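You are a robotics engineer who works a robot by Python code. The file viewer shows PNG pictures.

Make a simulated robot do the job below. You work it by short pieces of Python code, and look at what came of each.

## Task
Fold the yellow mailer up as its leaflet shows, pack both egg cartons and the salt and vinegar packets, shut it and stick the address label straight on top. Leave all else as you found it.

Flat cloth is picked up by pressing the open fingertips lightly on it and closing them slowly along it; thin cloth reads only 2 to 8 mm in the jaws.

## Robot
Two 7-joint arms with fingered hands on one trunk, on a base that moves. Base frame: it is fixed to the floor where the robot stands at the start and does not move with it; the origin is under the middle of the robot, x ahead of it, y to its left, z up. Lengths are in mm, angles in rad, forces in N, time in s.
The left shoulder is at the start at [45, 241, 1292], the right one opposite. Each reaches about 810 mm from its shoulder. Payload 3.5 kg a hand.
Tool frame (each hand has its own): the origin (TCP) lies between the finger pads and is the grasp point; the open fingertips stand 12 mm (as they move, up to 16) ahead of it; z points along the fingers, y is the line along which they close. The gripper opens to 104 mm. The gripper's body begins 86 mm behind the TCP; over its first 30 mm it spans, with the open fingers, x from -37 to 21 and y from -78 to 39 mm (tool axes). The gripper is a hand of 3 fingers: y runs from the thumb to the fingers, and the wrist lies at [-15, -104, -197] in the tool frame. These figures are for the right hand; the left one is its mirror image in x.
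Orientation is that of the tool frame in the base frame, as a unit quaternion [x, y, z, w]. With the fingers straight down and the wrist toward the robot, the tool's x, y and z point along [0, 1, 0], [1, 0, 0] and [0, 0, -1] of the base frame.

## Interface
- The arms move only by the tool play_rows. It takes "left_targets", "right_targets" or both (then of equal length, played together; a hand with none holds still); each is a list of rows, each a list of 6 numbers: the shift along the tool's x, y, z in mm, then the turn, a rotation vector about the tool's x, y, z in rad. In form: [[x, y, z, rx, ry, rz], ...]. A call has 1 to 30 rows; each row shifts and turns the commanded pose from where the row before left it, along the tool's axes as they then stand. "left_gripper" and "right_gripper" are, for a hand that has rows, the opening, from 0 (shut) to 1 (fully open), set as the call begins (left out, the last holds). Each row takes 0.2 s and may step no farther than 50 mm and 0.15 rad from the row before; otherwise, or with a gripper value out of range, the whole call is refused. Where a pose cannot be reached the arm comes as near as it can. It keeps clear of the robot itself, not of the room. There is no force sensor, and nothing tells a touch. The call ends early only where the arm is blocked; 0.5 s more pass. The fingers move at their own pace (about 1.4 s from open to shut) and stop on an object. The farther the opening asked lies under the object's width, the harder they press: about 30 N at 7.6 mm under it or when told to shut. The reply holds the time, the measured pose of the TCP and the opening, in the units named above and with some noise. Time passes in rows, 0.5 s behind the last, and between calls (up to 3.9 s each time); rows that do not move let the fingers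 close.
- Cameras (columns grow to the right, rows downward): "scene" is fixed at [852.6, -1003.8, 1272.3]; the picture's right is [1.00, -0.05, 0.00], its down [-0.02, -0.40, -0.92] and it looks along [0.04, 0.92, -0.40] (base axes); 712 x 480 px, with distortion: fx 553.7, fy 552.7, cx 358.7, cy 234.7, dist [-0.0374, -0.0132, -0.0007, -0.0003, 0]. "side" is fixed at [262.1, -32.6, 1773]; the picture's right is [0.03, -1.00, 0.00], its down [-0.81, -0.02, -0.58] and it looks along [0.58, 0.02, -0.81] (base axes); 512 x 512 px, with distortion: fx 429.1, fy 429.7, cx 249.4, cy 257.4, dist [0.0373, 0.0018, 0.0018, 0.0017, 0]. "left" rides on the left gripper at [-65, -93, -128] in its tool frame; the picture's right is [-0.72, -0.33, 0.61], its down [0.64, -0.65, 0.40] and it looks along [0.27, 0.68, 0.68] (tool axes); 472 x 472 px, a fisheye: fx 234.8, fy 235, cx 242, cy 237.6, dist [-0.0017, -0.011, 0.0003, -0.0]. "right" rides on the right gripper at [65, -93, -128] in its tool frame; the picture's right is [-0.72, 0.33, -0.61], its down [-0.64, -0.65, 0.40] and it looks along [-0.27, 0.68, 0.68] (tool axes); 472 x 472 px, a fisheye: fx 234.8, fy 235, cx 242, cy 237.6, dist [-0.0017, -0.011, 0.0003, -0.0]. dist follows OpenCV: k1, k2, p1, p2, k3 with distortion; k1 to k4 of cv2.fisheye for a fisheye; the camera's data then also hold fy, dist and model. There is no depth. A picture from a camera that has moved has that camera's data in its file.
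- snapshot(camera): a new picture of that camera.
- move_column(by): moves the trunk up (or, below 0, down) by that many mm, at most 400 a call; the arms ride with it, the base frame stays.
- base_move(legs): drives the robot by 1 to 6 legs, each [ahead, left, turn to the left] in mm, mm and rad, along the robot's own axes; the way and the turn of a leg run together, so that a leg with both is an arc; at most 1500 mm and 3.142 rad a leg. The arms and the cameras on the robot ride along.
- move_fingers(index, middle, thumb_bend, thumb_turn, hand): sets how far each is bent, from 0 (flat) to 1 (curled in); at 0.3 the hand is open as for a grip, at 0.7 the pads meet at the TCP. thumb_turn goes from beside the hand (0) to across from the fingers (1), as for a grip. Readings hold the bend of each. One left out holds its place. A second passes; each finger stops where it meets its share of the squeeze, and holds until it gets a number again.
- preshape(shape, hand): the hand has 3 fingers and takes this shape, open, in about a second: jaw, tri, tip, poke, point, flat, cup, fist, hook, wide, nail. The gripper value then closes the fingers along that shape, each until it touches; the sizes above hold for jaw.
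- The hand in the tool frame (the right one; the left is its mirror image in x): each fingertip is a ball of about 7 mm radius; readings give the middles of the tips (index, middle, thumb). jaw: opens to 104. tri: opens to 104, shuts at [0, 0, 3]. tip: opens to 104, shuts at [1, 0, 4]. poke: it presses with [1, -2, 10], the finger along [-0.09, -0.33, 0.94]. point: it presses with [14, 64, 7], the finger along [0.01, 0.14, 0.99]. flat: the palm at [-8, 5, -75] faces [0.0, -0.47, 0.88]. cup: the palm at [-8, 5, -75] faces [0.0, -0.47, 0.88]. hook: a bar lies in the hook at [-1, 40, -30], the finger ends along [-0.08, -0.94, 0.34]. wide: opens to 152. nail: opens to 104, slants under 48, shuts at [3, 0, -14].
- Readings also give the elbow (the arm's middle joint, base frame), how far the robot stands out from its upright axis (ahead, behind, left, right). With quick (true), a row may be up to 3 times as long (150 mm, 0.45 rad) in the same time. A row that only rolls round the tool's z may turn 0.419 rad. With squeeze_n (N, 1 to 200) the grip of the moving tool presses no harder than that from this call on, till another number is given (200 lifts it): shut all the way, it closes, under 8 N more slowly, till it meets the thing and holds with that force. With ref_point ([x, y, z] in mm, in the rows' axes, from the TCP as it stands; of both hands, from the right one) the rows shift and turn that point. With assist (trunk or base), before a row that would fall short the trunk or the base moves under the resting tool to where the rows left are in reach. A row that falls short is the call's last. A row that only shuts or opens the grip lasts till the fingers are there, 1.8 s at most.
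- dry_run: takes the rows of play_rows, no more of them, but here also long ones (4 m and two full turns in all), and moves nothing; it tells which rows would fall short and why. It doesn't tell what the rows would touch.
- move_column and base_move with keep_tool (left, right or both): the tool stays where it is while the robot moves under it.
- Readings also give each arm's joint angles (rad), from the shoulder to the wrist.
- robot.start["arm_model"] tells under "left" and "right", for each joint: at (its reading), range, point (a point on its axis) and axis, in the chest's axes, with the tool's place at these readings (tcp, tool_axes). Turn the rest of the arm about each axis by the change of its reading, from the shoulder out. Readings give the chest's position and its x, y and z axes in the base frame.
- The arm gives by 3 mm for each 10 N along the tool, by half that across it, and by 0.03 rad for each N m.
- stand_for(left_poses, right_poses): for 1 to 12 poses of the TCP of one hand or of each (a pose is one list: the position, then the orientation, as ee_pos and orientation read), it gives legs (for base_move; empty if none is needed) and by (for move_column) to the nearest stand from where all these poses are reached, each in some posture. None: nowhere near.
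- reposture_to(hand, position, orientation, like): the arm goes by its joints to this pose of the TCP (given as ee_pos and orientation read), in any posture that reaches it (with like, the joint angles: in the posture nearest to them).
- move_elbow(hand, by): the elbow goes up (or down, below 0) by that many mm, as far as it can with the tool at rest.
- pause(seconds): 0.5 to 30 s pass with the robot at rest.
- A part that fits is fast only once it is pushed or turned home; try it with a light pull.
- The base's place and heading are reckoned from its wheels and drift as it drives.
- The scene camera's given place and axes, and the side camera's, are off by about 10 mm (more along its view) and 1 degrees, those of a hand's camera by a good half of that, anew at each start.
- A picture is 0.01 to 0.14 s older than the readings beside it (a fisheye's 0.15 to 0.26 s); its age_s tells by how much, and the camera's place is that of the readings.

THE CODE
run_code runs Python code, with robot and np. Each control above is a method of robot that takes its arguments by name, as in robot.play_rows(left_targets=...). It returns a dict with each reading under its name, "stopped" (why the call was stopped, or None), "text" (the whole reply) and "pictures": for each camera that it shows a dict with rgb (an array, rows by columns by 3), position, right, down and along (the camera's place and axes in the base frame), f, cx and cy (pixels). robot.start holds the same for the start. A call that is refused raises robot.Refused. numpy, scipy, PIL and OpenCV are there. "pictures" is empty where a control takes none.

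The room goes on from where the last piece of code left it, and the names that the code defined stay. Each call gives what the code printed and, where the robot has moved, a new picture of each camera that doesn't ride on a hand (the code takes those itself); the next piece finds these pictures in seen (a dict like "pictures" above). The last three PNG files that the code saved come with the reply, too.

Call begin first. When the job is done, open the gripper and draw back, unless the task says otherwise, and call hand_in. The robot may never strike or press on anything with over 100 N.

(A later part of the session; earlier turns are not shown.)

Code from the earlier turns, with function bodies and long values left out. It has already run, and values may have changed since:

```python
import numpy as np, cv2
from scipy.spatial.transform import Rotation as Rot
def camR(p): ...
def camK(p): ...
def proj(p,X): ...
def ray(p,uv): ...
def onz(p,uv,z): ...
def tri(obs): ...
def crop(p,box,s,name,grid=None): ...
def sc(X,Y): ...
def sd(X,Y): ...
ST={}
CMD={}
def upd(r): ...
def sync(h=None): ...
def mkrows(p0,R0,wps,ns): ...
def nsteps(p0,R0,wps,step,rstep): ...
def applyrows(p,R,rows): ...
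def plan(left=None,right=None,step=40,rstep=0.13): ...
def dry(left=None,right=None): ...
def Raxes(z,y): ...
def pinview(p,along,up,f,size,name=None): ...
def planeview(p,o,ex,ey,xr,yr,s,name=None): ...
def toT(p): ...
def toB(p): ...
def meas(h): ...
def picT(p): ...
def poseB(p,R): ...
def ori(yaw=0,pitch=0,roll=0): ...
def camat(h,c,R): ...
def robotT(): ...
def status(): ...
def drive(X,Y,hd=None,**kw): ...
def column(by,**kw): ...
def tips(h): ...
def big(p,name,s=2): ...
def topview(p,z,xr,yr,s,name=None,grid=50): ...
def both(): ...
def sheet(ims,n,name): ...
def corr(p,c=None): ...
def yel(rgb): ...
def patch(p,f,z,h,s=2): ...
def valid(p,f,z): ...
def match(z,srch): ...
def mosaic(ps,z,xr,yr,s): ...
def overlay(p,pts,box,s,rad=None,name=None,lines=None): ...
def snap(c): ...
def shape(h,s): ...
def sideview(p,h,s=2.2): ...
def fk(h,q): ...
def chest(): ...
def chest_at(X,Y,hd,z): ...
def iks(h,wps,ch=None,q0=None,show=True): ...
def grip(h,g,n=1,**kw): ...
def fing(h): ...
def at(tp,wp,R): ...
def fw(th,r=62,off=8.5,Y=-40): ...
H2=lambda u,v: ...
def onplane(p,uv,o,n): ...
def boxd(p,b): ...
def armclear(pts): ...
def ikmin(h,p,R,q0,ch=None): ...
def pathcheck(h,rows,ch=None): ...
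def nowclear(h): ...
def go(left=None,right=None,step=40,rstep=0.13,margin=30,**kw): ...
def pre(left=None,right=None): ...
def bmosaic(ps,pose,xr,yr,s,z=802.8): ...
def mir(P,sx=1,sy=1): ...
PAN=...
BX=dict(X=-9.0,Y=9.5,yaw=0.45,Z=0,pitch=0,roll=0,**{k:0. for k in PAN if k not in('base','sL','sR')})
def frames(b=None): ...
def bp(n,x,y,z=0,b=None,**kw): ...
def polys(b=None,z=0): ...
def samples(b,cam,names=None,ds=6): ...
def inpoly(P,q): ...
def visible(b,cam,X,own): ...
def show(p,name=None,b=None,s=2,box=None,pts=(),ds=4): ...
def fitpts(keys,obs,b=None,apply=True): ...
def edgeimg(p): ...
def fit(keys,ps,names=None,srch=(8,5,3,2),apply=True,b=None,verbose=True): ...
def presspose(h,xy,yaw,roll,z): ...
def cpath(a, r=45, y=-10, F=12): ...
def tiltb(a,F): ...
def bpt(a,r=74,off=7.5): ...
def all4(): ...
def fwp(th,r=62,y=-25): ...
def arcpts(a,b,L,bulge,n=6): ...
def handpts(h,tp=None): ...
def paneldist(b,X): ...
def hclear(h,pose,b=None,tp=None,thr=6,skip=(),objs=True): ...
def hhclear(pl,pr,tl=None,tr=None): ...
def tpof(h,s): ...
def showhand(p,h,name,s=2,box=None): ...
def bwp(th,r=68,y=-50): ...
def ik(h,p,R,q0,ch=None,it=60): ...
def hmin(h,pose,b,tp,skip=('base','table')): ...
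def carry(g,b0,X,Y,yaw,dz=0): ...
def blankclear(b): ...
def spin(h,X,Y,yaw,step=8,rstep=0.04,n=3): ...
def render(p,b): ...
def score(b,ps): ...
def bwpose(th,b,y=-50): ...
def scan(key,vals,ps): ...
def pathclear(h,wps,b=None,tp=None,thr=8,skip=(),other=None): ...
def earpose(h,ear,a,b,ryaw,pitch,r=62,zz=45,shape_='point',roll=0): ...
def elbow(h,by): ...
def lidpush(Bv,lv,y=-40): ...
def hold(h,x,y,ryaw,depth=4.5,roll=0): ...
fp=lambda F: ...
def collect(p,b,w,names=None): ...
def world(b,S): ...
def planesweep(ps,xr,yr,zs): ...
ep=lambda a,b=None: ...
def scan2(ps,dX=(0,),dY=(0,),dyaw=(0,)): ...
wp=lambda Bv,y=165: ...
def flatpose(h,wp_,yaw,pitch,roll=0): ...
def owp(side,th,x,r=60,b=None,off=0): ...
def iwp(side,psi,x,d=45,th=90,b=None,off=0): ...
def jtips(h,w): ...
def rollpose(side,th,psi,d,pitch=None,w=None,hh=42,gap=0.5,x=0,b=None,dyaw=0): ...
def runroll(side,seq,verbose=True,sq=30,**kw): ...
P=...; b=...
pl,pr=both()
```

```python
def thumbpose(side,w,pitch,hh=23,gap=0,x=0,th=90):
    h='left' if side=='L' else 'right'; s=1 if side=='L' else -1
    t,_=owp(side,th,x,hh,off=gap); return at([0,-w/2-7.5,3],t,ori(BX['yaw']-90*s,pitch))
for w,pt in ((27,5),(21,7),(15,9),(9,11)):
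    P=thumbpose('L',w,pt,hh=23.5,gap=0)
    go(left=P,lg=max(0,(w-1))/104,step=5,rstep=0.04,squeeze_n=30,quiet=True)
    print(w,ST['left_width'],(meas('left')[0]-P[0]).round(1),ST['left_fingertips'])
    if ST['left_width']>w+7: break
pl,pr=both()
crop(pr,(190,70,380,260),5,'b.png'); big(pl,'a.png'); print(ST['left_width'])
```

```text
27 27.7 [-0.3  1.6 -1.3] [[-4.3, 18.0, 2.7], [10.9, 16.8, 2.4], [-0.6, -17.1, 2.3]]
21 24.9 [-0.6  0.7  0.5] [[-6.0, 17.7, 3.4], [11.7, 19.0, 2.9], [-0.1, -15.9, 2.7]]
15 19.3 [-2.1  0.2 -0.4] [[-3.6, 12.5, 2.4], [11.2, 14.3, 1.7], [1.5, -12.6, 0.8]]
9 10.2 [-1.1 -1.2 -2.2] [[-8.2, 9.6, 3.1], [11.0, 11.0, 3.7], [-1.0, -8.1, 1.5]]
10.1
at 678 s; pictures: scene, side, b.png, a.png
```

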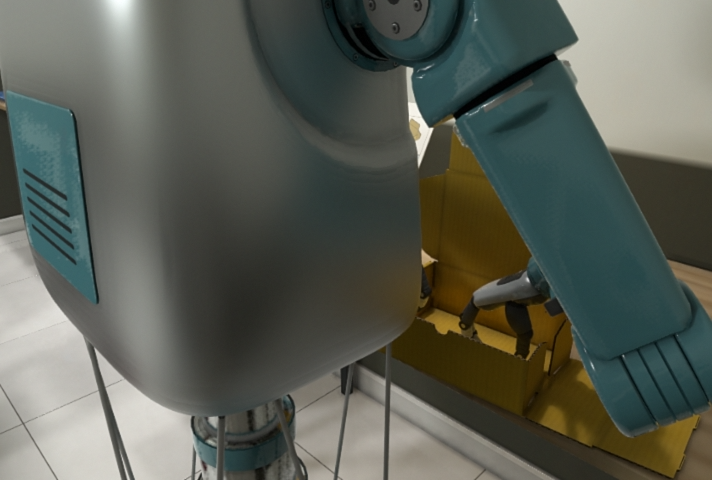

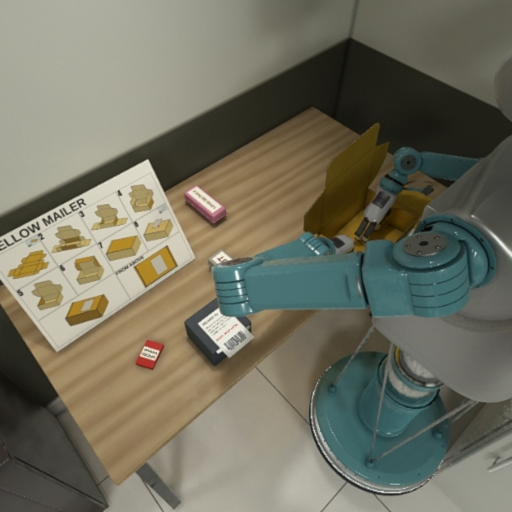

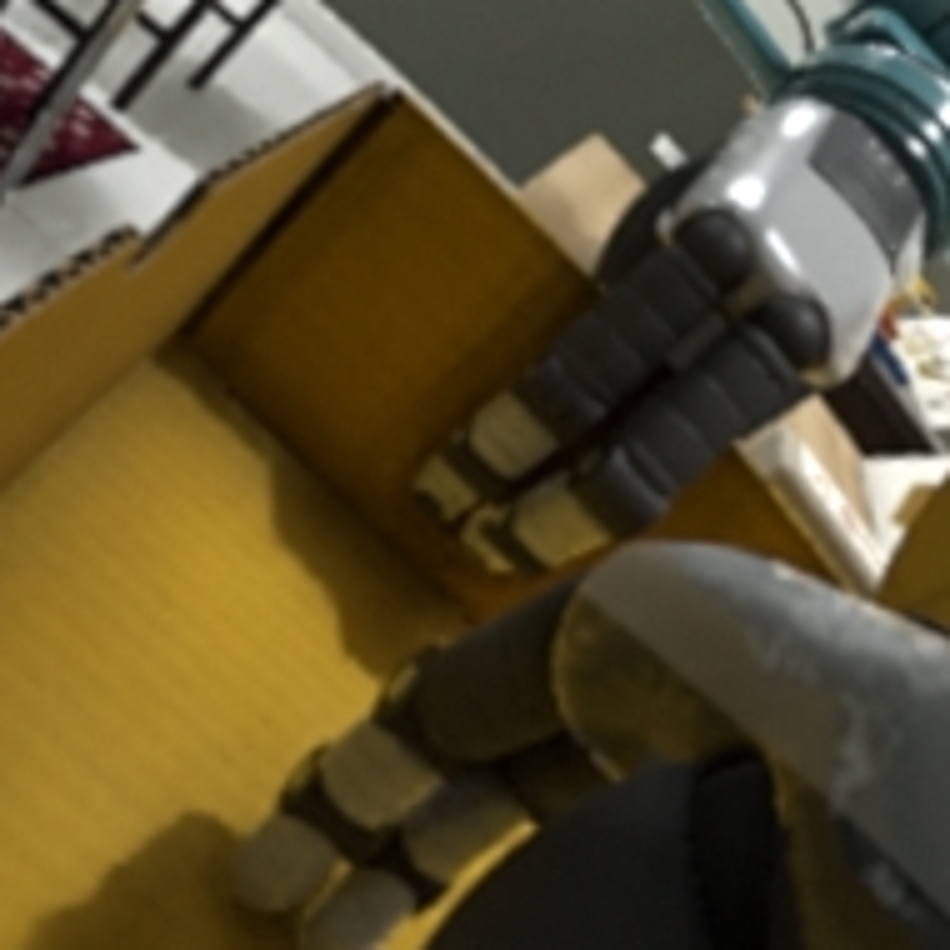

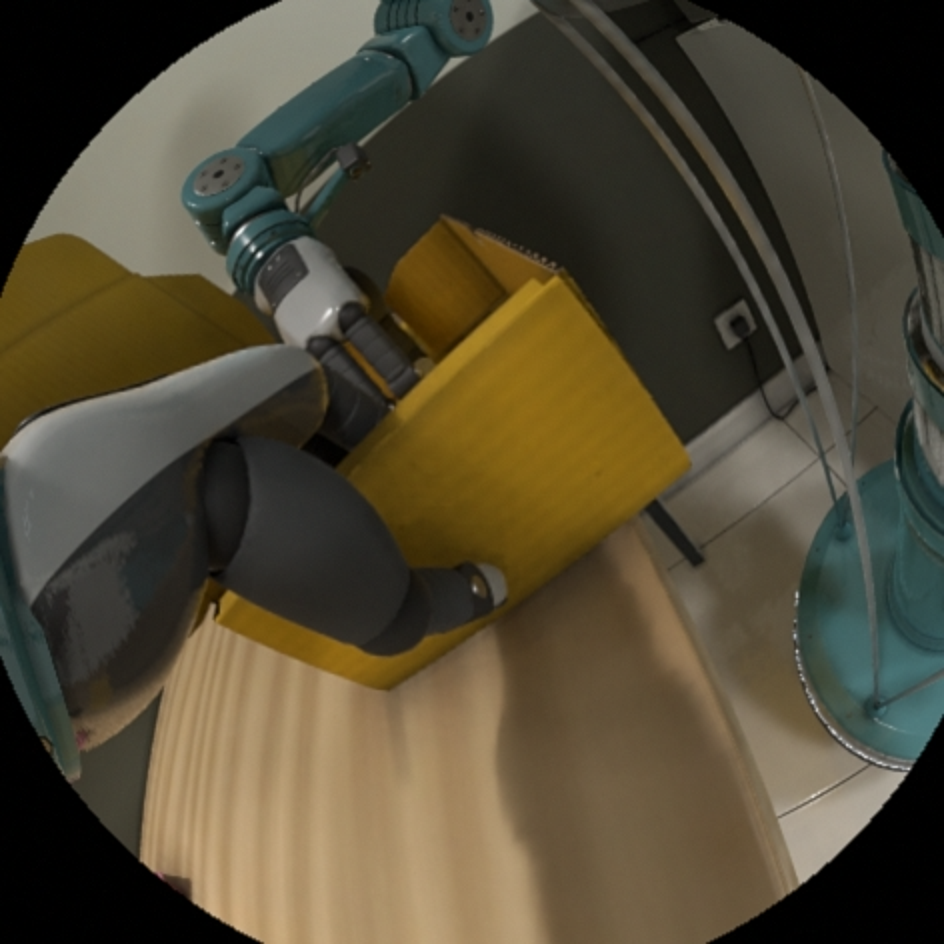

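```python
P=thumbpose('L',9,-2,hh=23.5,gap=-0.5)
go(left=P,step=3,rstep=0.04,squeeze_n=30); upd(robot.pause(seconds=2)); print(ST['left_width'],ST['left_fingertips'])
pr0=snap('right')
grip('left',0.25,3); print(ST['left_width']); pr1=snap('right')
grip('left',0.55,4); print(ST['left_width'])
pl,pr=both()
sheet([crop(q,(190,70,380,260),3.2,None) for q in (pr0,pr1,pr)],3,'b.png'); 
BX.update(oL=90,iL=180); fit(['X','Y','yaw','F','B','oL'],[pl,pr],srch=(4,3,2)); show(pl,'a.png')
```

```text
left at [-57.  119.2 829.8] err [-1.1 -0.8  2.3] rot [-0.005  0.003  0.005] w 9.3
6.3 [[-6.7, 11.1, 4.0], [11.3, 12.1, 3.5], [0.5, -10.7, 3.0]]
24.5
56.3
{'X': -44.8, 'Y': -0.9, 'yaw': 5.3, 'F': 88.2, 'B': 86.8, 'oL': 89.3} n 1075 med 0.52
at 687 s; pictures: scene, side, b.png, a.png
```

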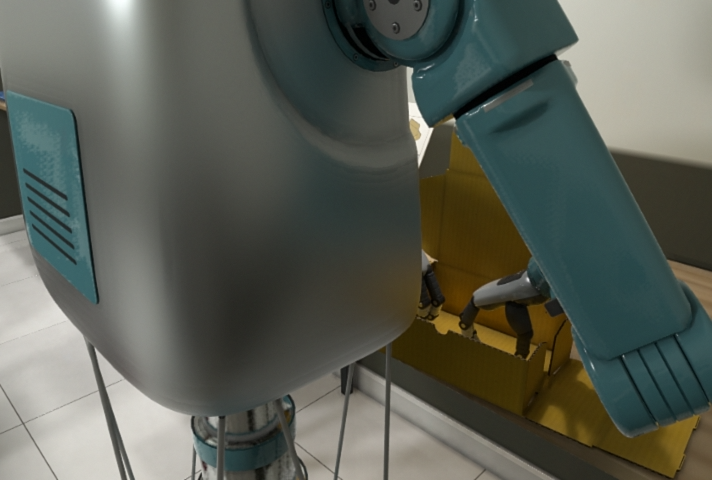

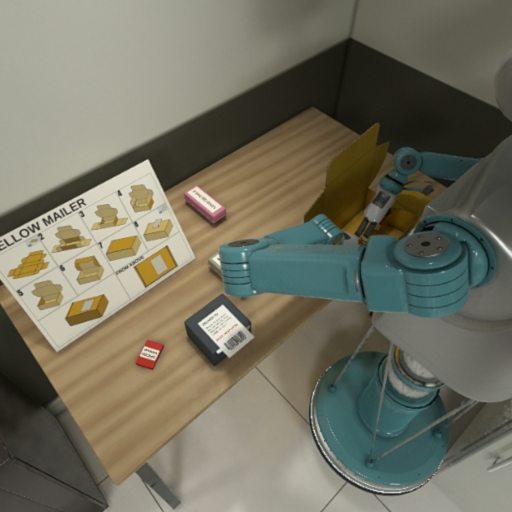

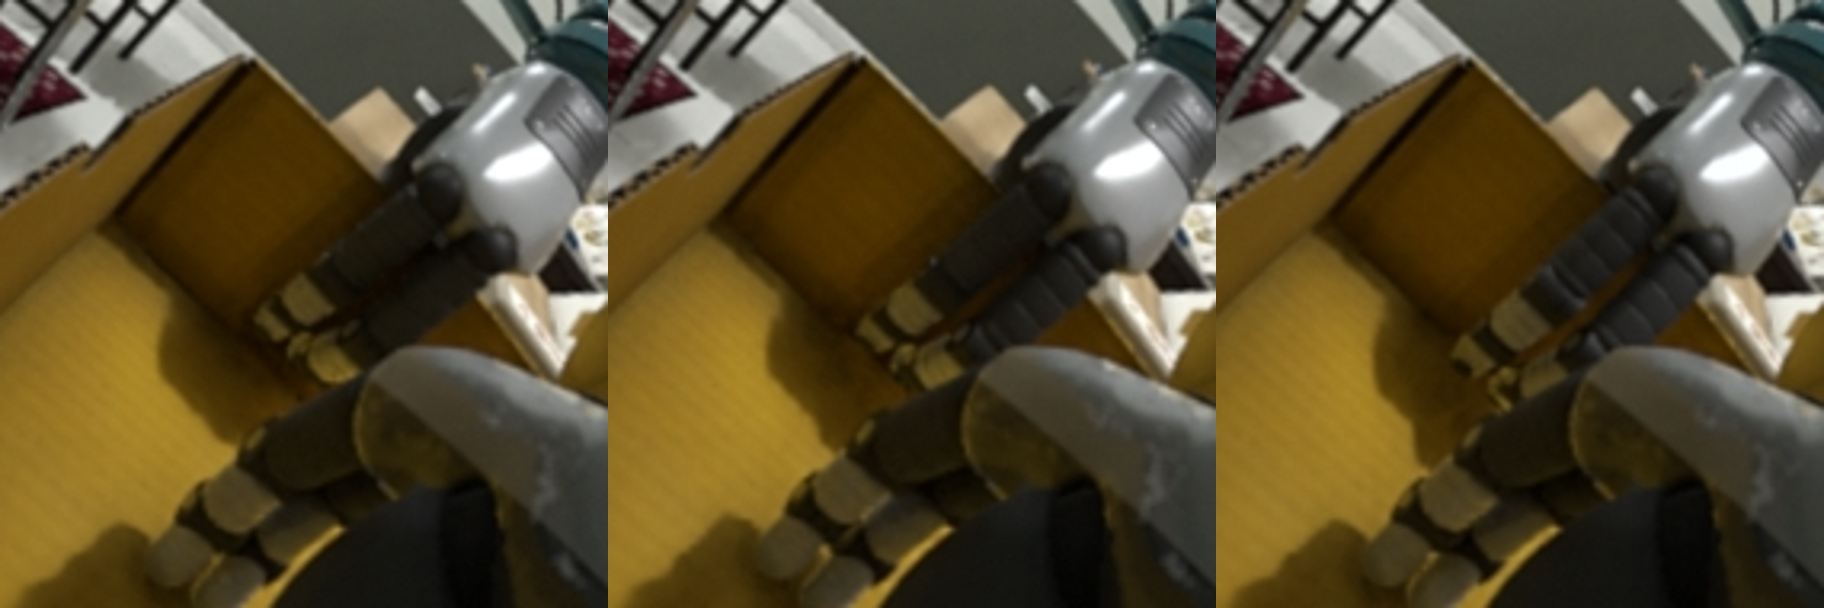

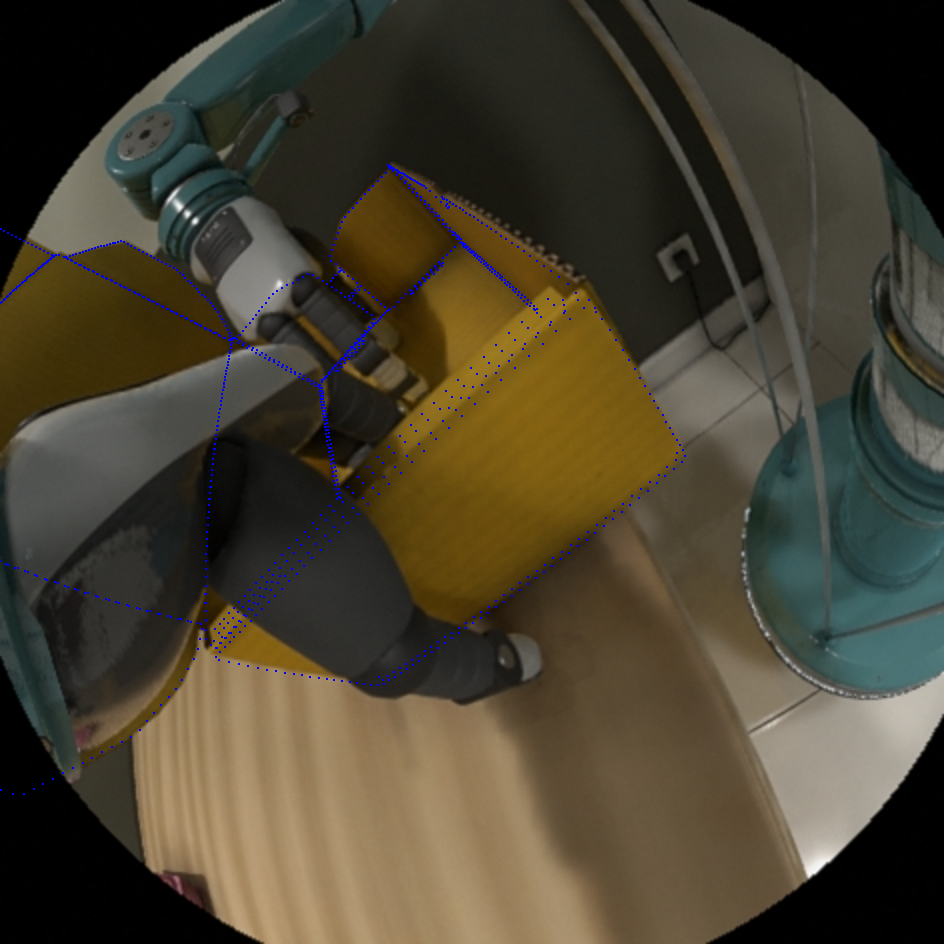

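```python
BX.update(oL=90,iL=180,eFL=90,eBL=90)
p,R=CMD['right']
W=[(p+[0,0,40],R),(p+[-10,0,115],R),(np.array([-70,-90,965.]),ori(75,8))]
pathclear('right',W,None,None,10,('base','table'),CMD['left']); pre(right=W)
go(right=W,step=25)
c=bp('base',0,120.2,36); P=at([0,0,3],c,ori(BX['yaw']-90,0))
go(left=P,step=8,lg=0.25); grip('left',0,4,squeeze_n=25); print(ST['left_width'])
pl,pr=both()
fit(['X','Y','yaw','F','B','lid','eFR','eBR'],[pl,pr],srch=(4,3,2))
sheet([show(pl,None),show(pr,None)],2,'a.png')
b1=dict(BX,X=-47,Y=80,yaw=-6); P1=carry(CMD['left'],BX,-47,80,-6); print(P1[0]); pre(left=P1); print(blankclear(b1)); print(hclear('right',CMD['right'],b1,thr=30))
```

```text
right path: [] other hand (47, 'middle', 'middle')
right ((89.61963571344677, 'wallR'), np.float64(4.58274741711244e-13), array([-319., -372., 1098.]), array([-0.1 ,  0.91, -0.11,  2.34,  1.37, -1.18, -0.68]))
every row is in reach
right at [-72.9 -89.6 965.9] err [-2.9  0.4  0.9] rot [-0.002 -0.001 -0.005] w 51.9
left at [-56.7 117.6 841.9] err [-0.8 -1.2  0.1] rot [0.    0.    0.004] w 32.5
2.4
{'X': -44.8, 'Y': 0.6, 'yaw': 4.5, 'F': 86.5, 'B': 88.5, 'lid': -4.8, 'eFR': 95.7, 'eBR': 91.3} n 1481 med 0.48
[-36.379 198.23  841.8  ]
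left ((141.79825225628755, 'printer'), np.float64(7.924858114279619e-11), array([ -60.,  497., 1233.]), array([ 1.51,  0.59, -2.31,  1.85,  1.68, -0.24, -0.67]))
every row is in reach
{'balut': 114, 'pink': 240, 'blue': 163, 'printer': 169, 'robot': 234}
at 693 s; pictures: scene, side, a.png
```

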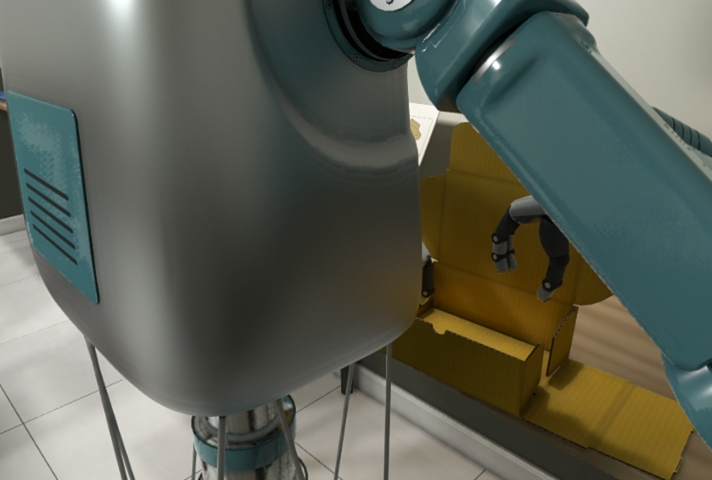

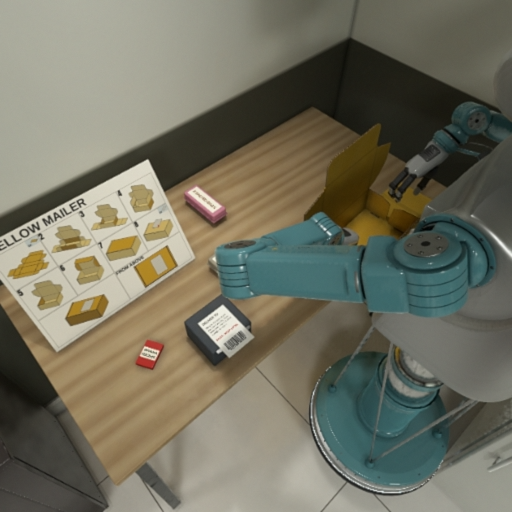

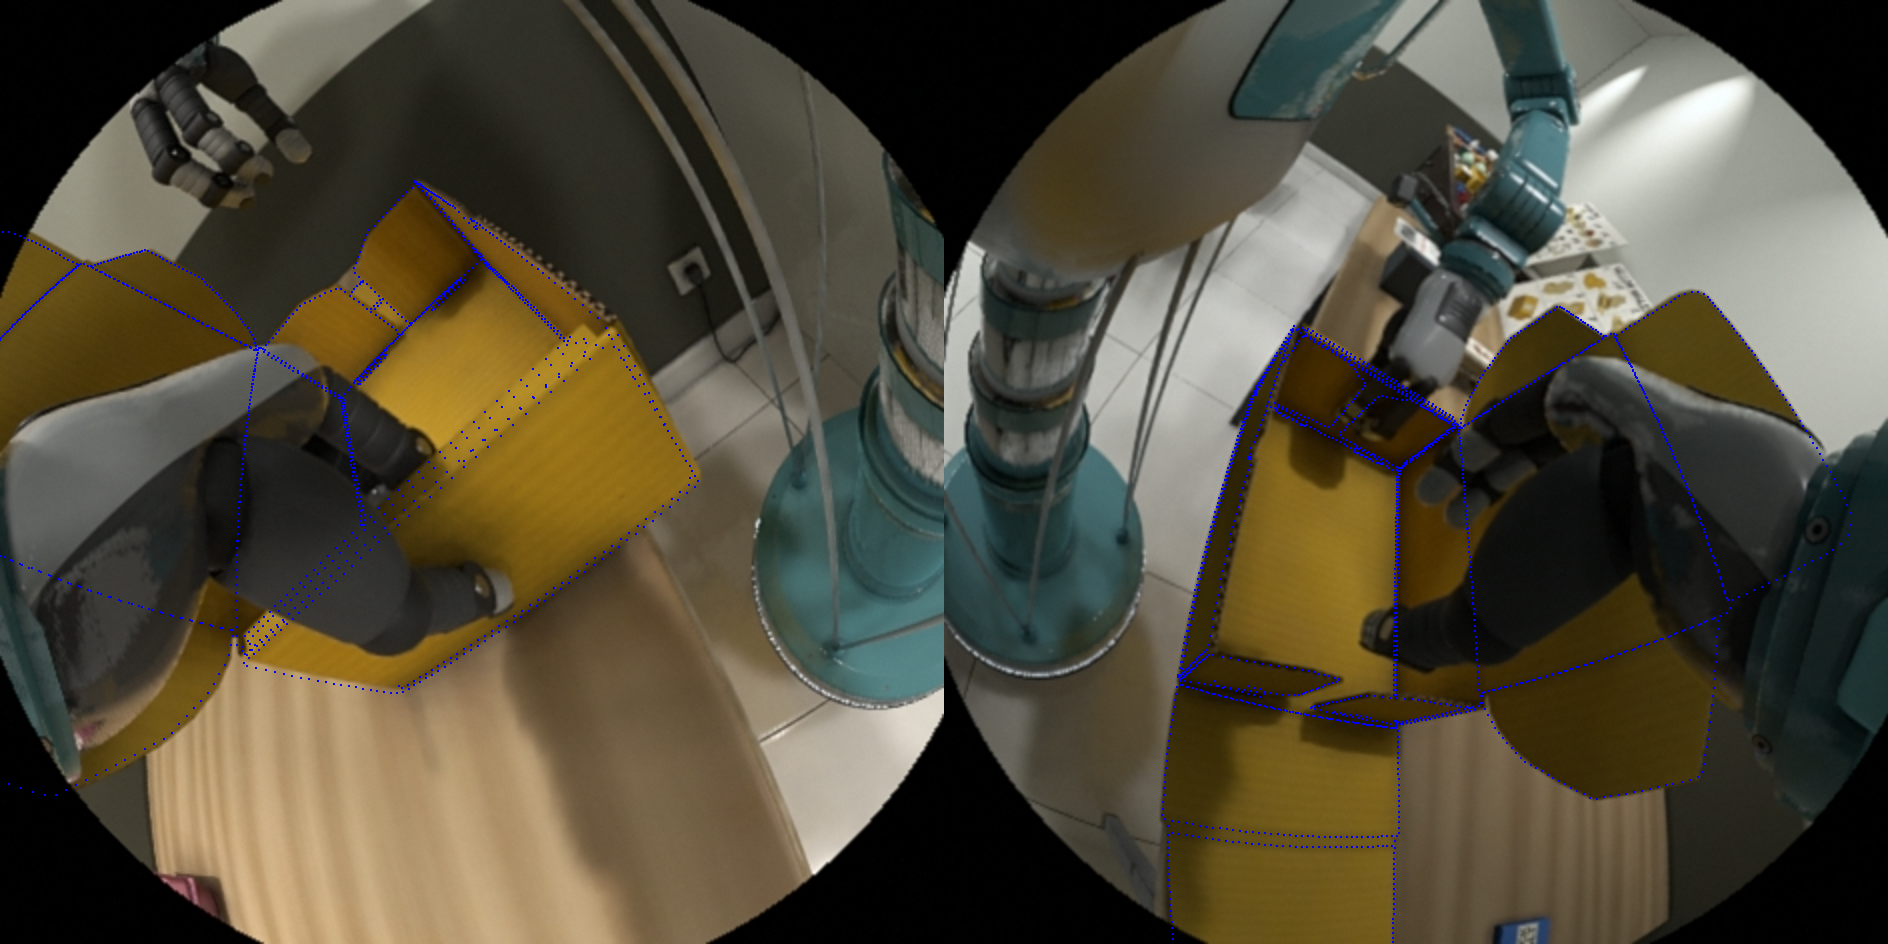

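```python
print(ST['left_width'],ST['left_fingertips'])
b0=dict(BX); g0=CMD['left']
W=[carry(g0,b0,b0['X']+(-47-b0['X'])*t,b0['Y']+(80-b0['Y'])*t,b0['yaw']+(-6.5-b0['yaw'])*t) for t in np.linspace(0.2,1,5)]
go(left=W,step=8,rstep=0.03,squeeze_n=18)
pl,pr=both(); BX.update(X=-47,Y=80,yaw=-6)
best=max((score(dict(BX,X=x,Y=y,yaw=a),[pl,pr]),x,y,a) for x in (-55,-47,-39) for y in (74,80) for a in (-8,-6,-4,-2,0))
print(best); BX.update(X=best[1],Y=best[2],yaw=best[3])
fit(['X','Y','yaw','F','B','lid','eFR','eBR'],[pl,pr],srch=(6,4,3,2))
sheet([show(pl,None),show(pr,None)],2,'a.png');print(ST['left_width'],ST['left_fingertips'])
```

```text
2.5 [[-8.0, 7.3, 4.0], [10.3, 7.9, 2.9], [-0.8, -11.7, 3.0]]
left at [-37.4 197.4 839.9] err [-2.  -0.7 -1.9] rot [-0.007  0.003  0.007] w 3.1
(np.int64(58949), -39, 80, -2)
{'X': -36.0, 'Y': 78.3, 'yaw': -2.3, 'F': 84.5, 'B': 89.7, 'lid': -6.1, 'eFR': 94.1, 'eBR': 91.6} n 1364 med 0.46
2.3 [[-4.4, 7.7, 3.9], [11.7, 7.8, 4.4], [-0.8, -11.7, 3.0]]
at 697 s; pictures: scene, side, a.png
```

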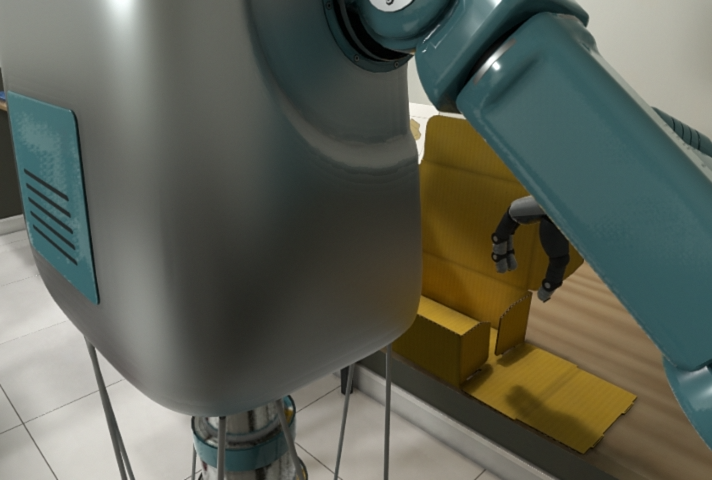

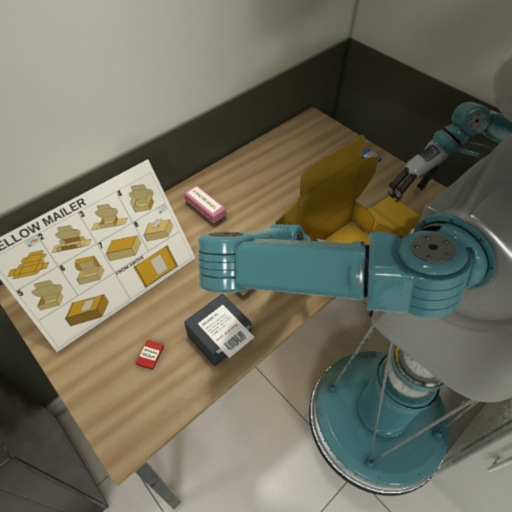

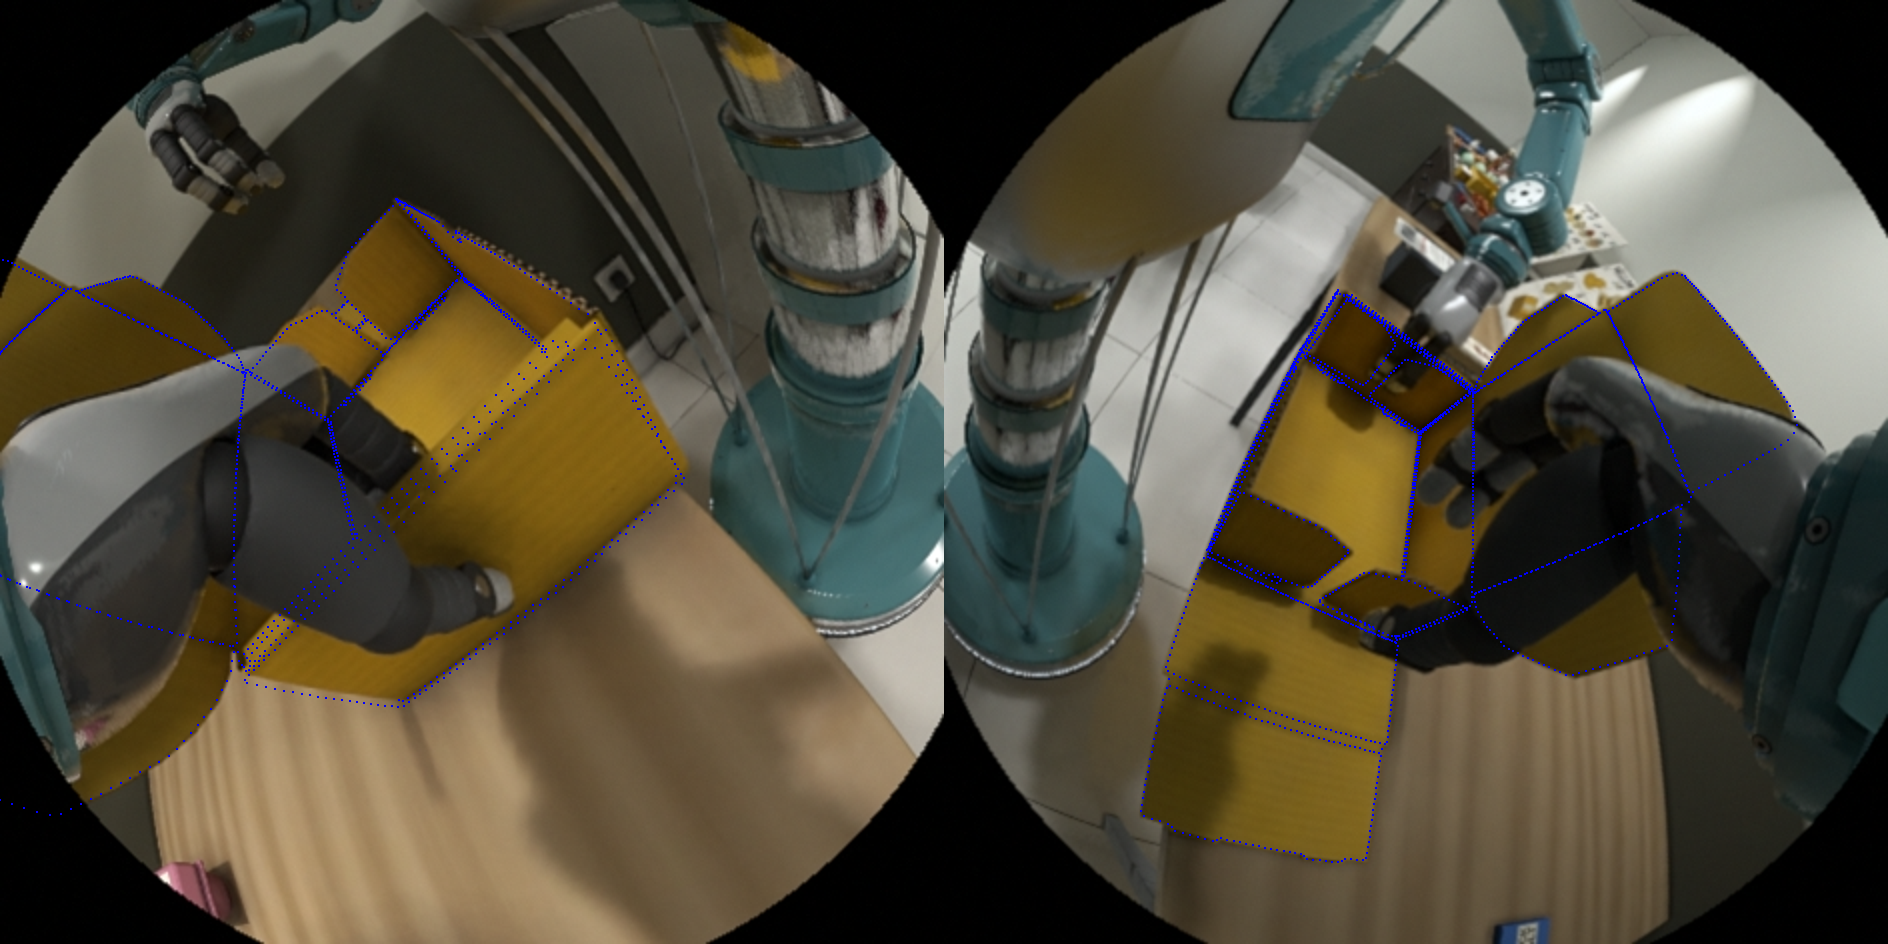

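```python
g0=CMD['left']; 
Pn=(g0[0]+[0,0,0],Rot.from_euler('z',-5,degrees=True)*g0[1])
go(left=Pn,step=8,rstep=0.02)
upd(robot.pause(seconds=1))
grip('left',0.45,4)
pl,pr=both()
best=max((score(dict(BX,X=x,Y=y,yaw=a),[pl,pr]),x,y,a) for x in (-52,-46,-40,-35) for y in (78,) for a in (-8,-6.5,-5,-3.5,-2))
print(best); BX.update(X=best[1],Y=best[2],yaw=best[3],F=87,B=88,lid=-4)
fit(['X','Y','yaw','F','B','lid','eFR','eBR','oL'],[pl,pr],srch=(6,4,3,2))
sheet([show(pl,None),show(pr,None)],2,'a.png');print(bp('oR',-80.5,-184))
```

```text
left at [-36.7 197.  841.1] err [-1.3 -1.1 -0.7] rot [-0.009  0.     0.015] w 2.2
(np.int64(56142), -40, 78, -3.5)
{'X': -39.5, 'Y': 78.8, 'yaw': -4.4, 'F': 85.2, 'B': 90.4, 'lid': -7.2, 'eFR': 94.1, 'eBR': 91.1, 'oL': 90.9} n 1292 med 0.46
[-133.879  -98.482  802.8  ]
at 702 s; pictures: scene, side, a.png
```

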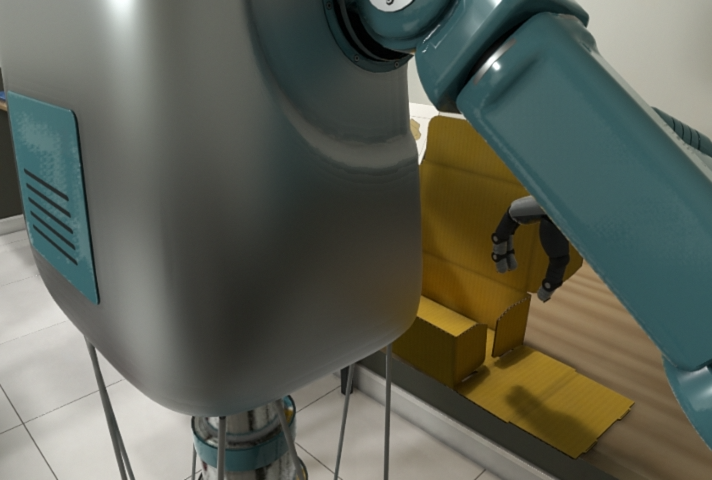

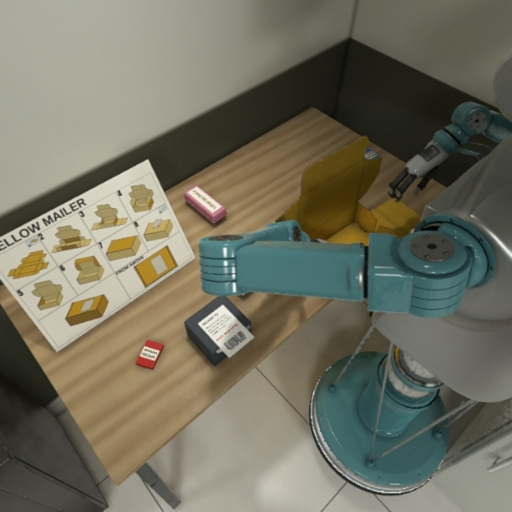

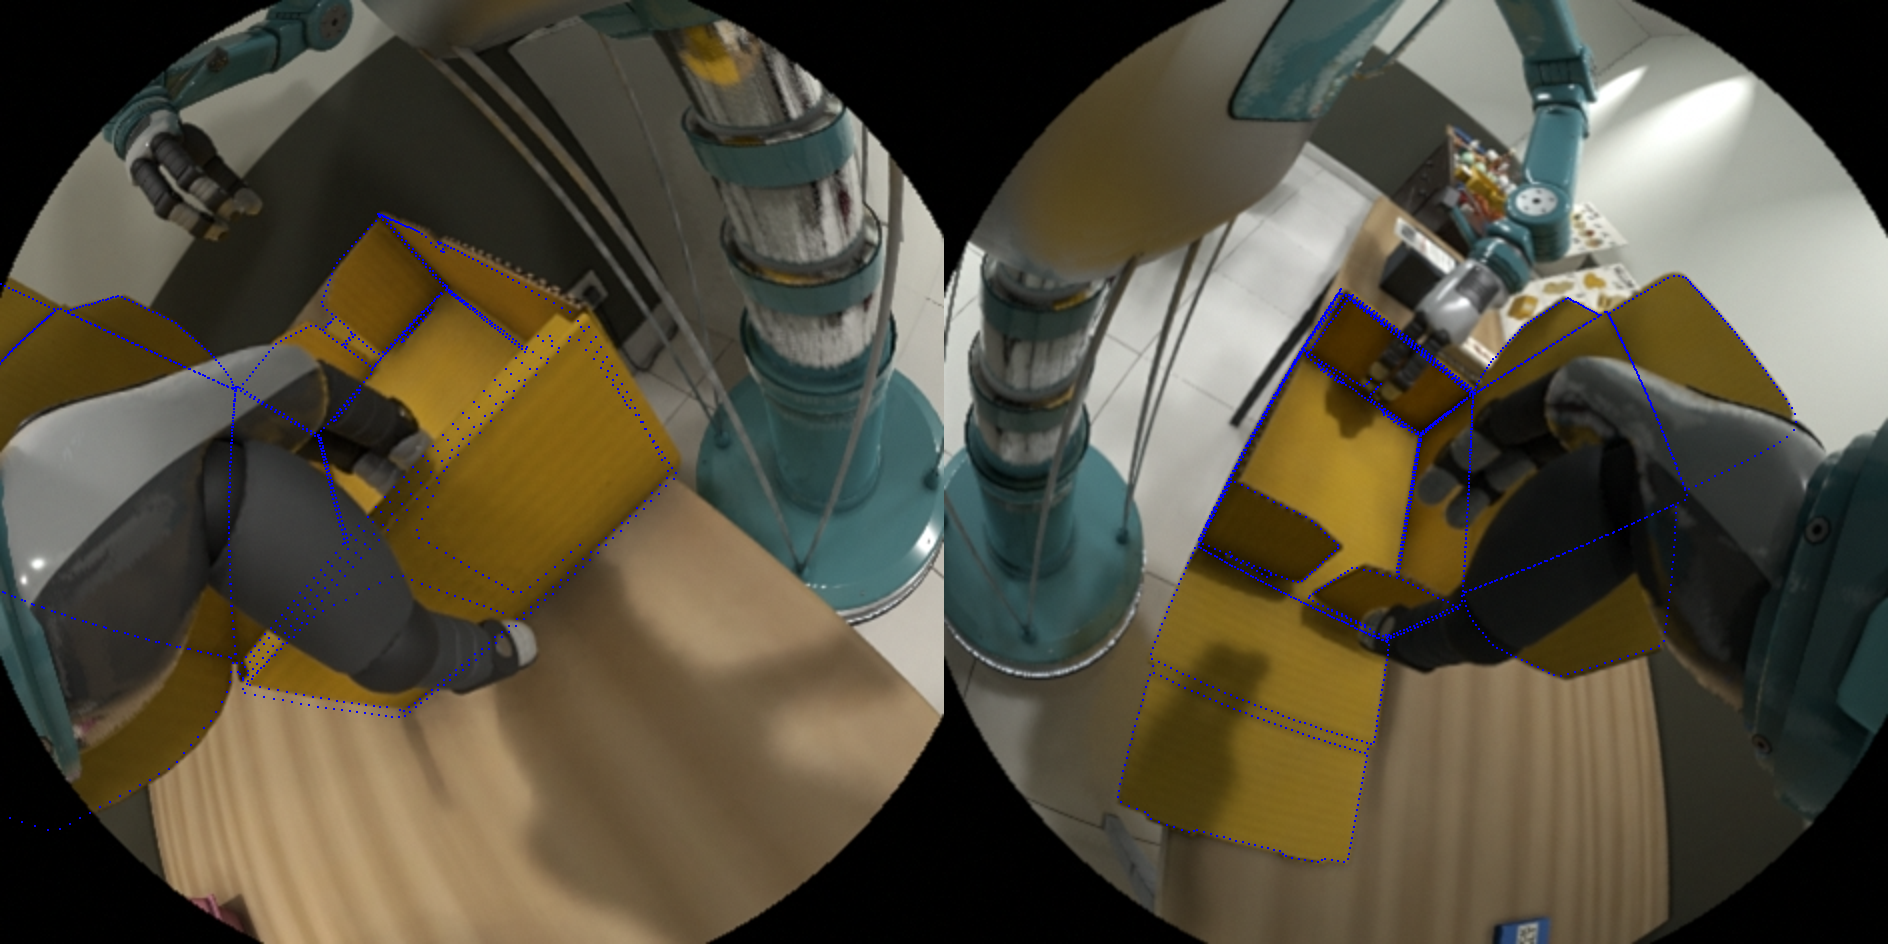

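```python
grip('left',0,5,squeeze_n=18)
g0=CMD['left']
go(left=(g0[0]+[-9,0,0],Rot.from_euler('z',-2,degrees=True)*g0[1]),step=3,rstep=0.02)
upd(robot.pause(seconds=0.7))
grip('left',0.5,4)
g0=CMD['left']
go(left=[(g0[0]+[0,0,40],g0[1]),(g0[0]+[-15,0,85],ori(-92,0))],step=20)
pl,pr=both()
best=max((score(dict(BX,X=x,Y=y,yaw=a),[pl,pr]),x,y,a) for x in (-56,-52,-48,-44,-40) for y in (78,) for a in (-8,-6.5,-5,-3.5))
print(best); BX.update(X=best[1],Y=best[2],yaw=best[3],F=87,B=88,lid=-4)
fit(['X','Y','yaw','F','B','lid','eFR','eBR','oL'],[pl,pr],srch=(6,4,3,2))
sheet([show(pl,None),show(pr,None)],2,'a.png');print(bp('oR',-80.5,-184))
```

```text
left at [-44.5 197.7 841.3] err [-0.2 -0.4 -0.5] rot [-0.004  0.     0.008] w 1.6
left at [-59.3 197.4 926.1] err [ 0.  -0.7 -0.7] rot [ 0.001 -0.003  0.006] w 50.3
(np.int64(48133), -56, 78, -8)
{'X': -62.2, 'Y': 79.8, 'yaw': -8.3, 'F': 91.7, 'B': 85.3, 'lid': 2.2, 'eFR': 97.0, 'eBR': 83.3, 'oL': 89.6} n 1000 med 0.42
[-168.418  -90.652  802.8  ]
at 711 s; pictures: scene, side, a.png
```

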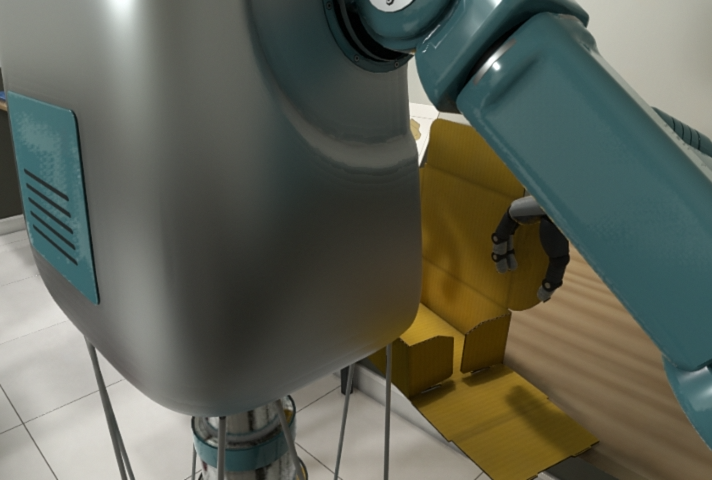

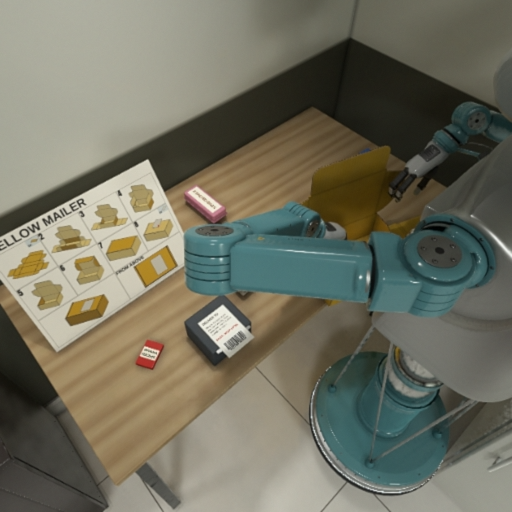

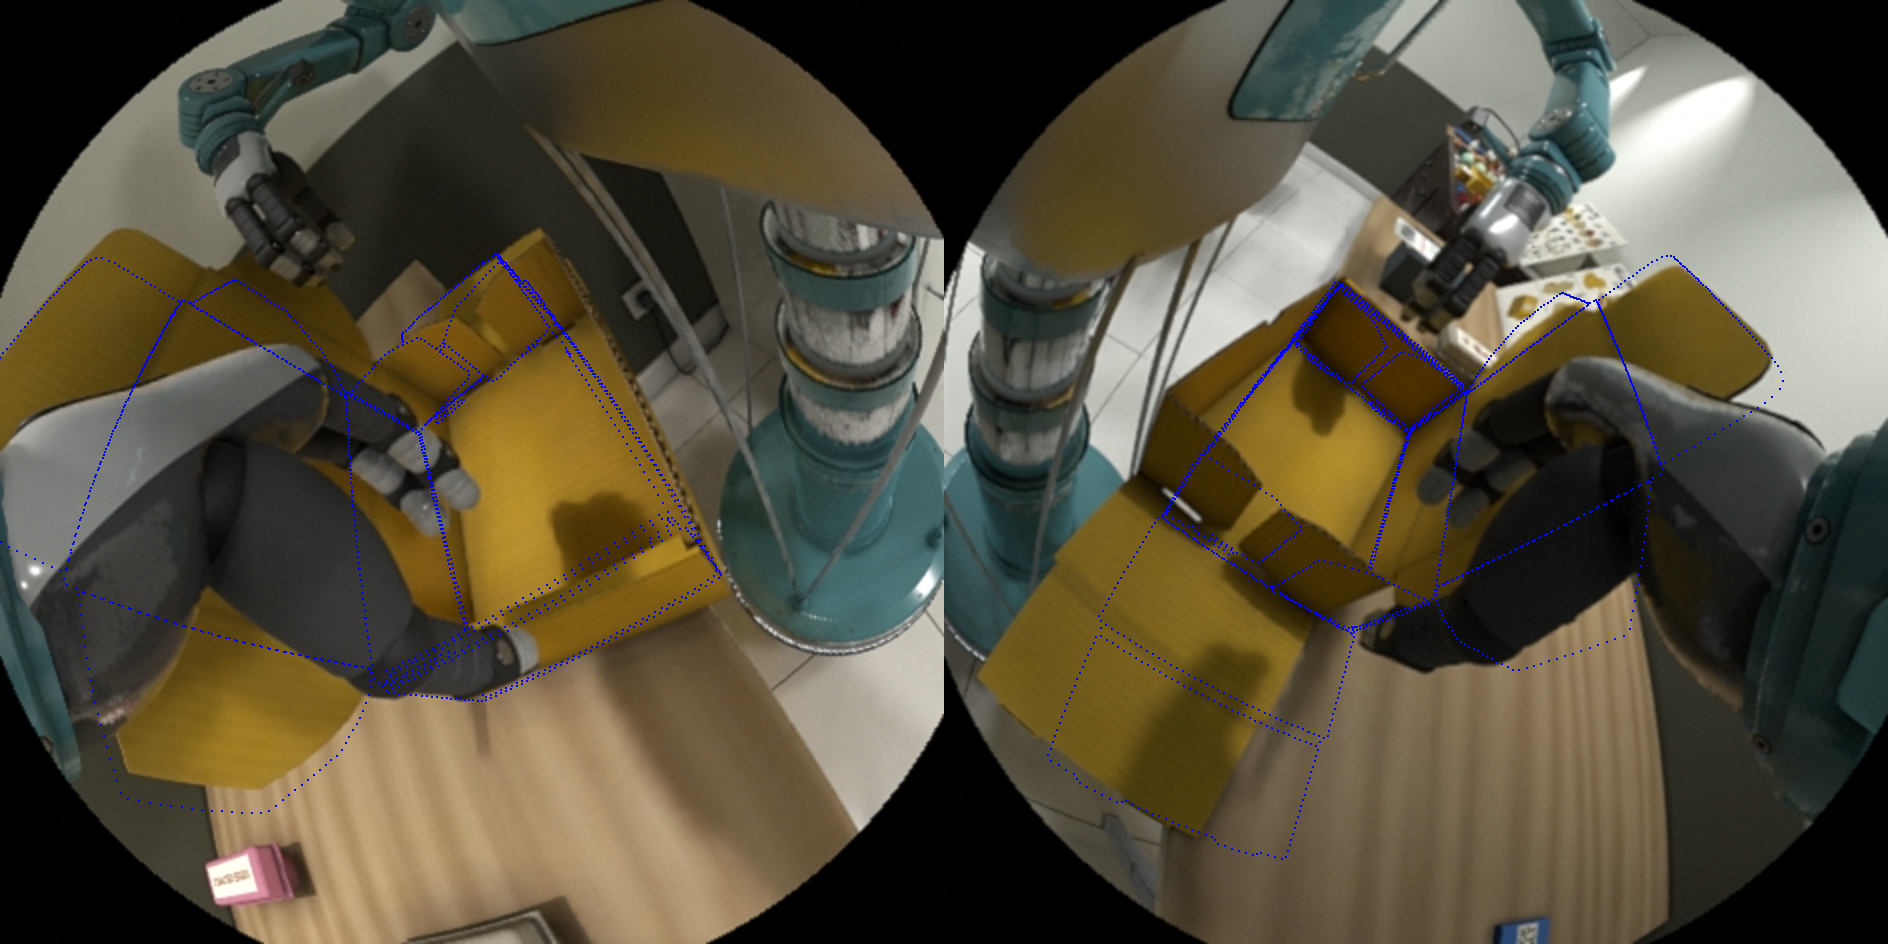

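```python
BX.update(F=87,B=88,lid=-4,eFR=94,eBR=91,oL=90)
best=max((score(dict(BX,X=x,Y=y,yaw=a),[pl,pr]),x,y,a) for x in (-90,-84,-78,-72) for y in (78,84) for a in (-19,-17,-15,-13))
print(best); BX.update(X=best[1],Y=best[2],yaw=best[3])
fit(['X','Y','yaw'],[pl,pr],srch=(8,6,4))
fit(['X','Y','yaw','F','B','lid','eFR','eBR','oL'],[pl,pr],srch=(4,3,2))
sheet([show(pl,None),show(pr,None)],2,'a.png');print(bp('oR',-80.5,-184))
A=[];C=[]
for n,Pn in polys().items():
    Q=np.array(PAN[n][3],float); a=abs(np.sum(Q[:,0]*np.roll(Q[:,1],-1)-Q[:,1]*np.roll(Q[:,0],-1)))/2
    A.append(a); C.append(Pn.mean(0))
print('CoM',np.average(C,0,A), sum(A))
```

```text
(np.int64(69294), -72, 84, -17)
{'X': -76.3, 'Y': 85.1, 'yaw': -16.0} n 1761 med 0.81
{'X': -77.0, 'Y': 85.1, 'yaw': -15.8, 'F': 88.2, 'B': 87.6, 'lid': -3.9, 'eFR': 97.4, 'eBR': 93.3, 'oL': 90.9} n 1660 med 0.47
[-204.558  -70.03   802.8  ]
CoM [-53.004  65.967 875.731] 221690.5
at 711 s; pictures: a.png
```

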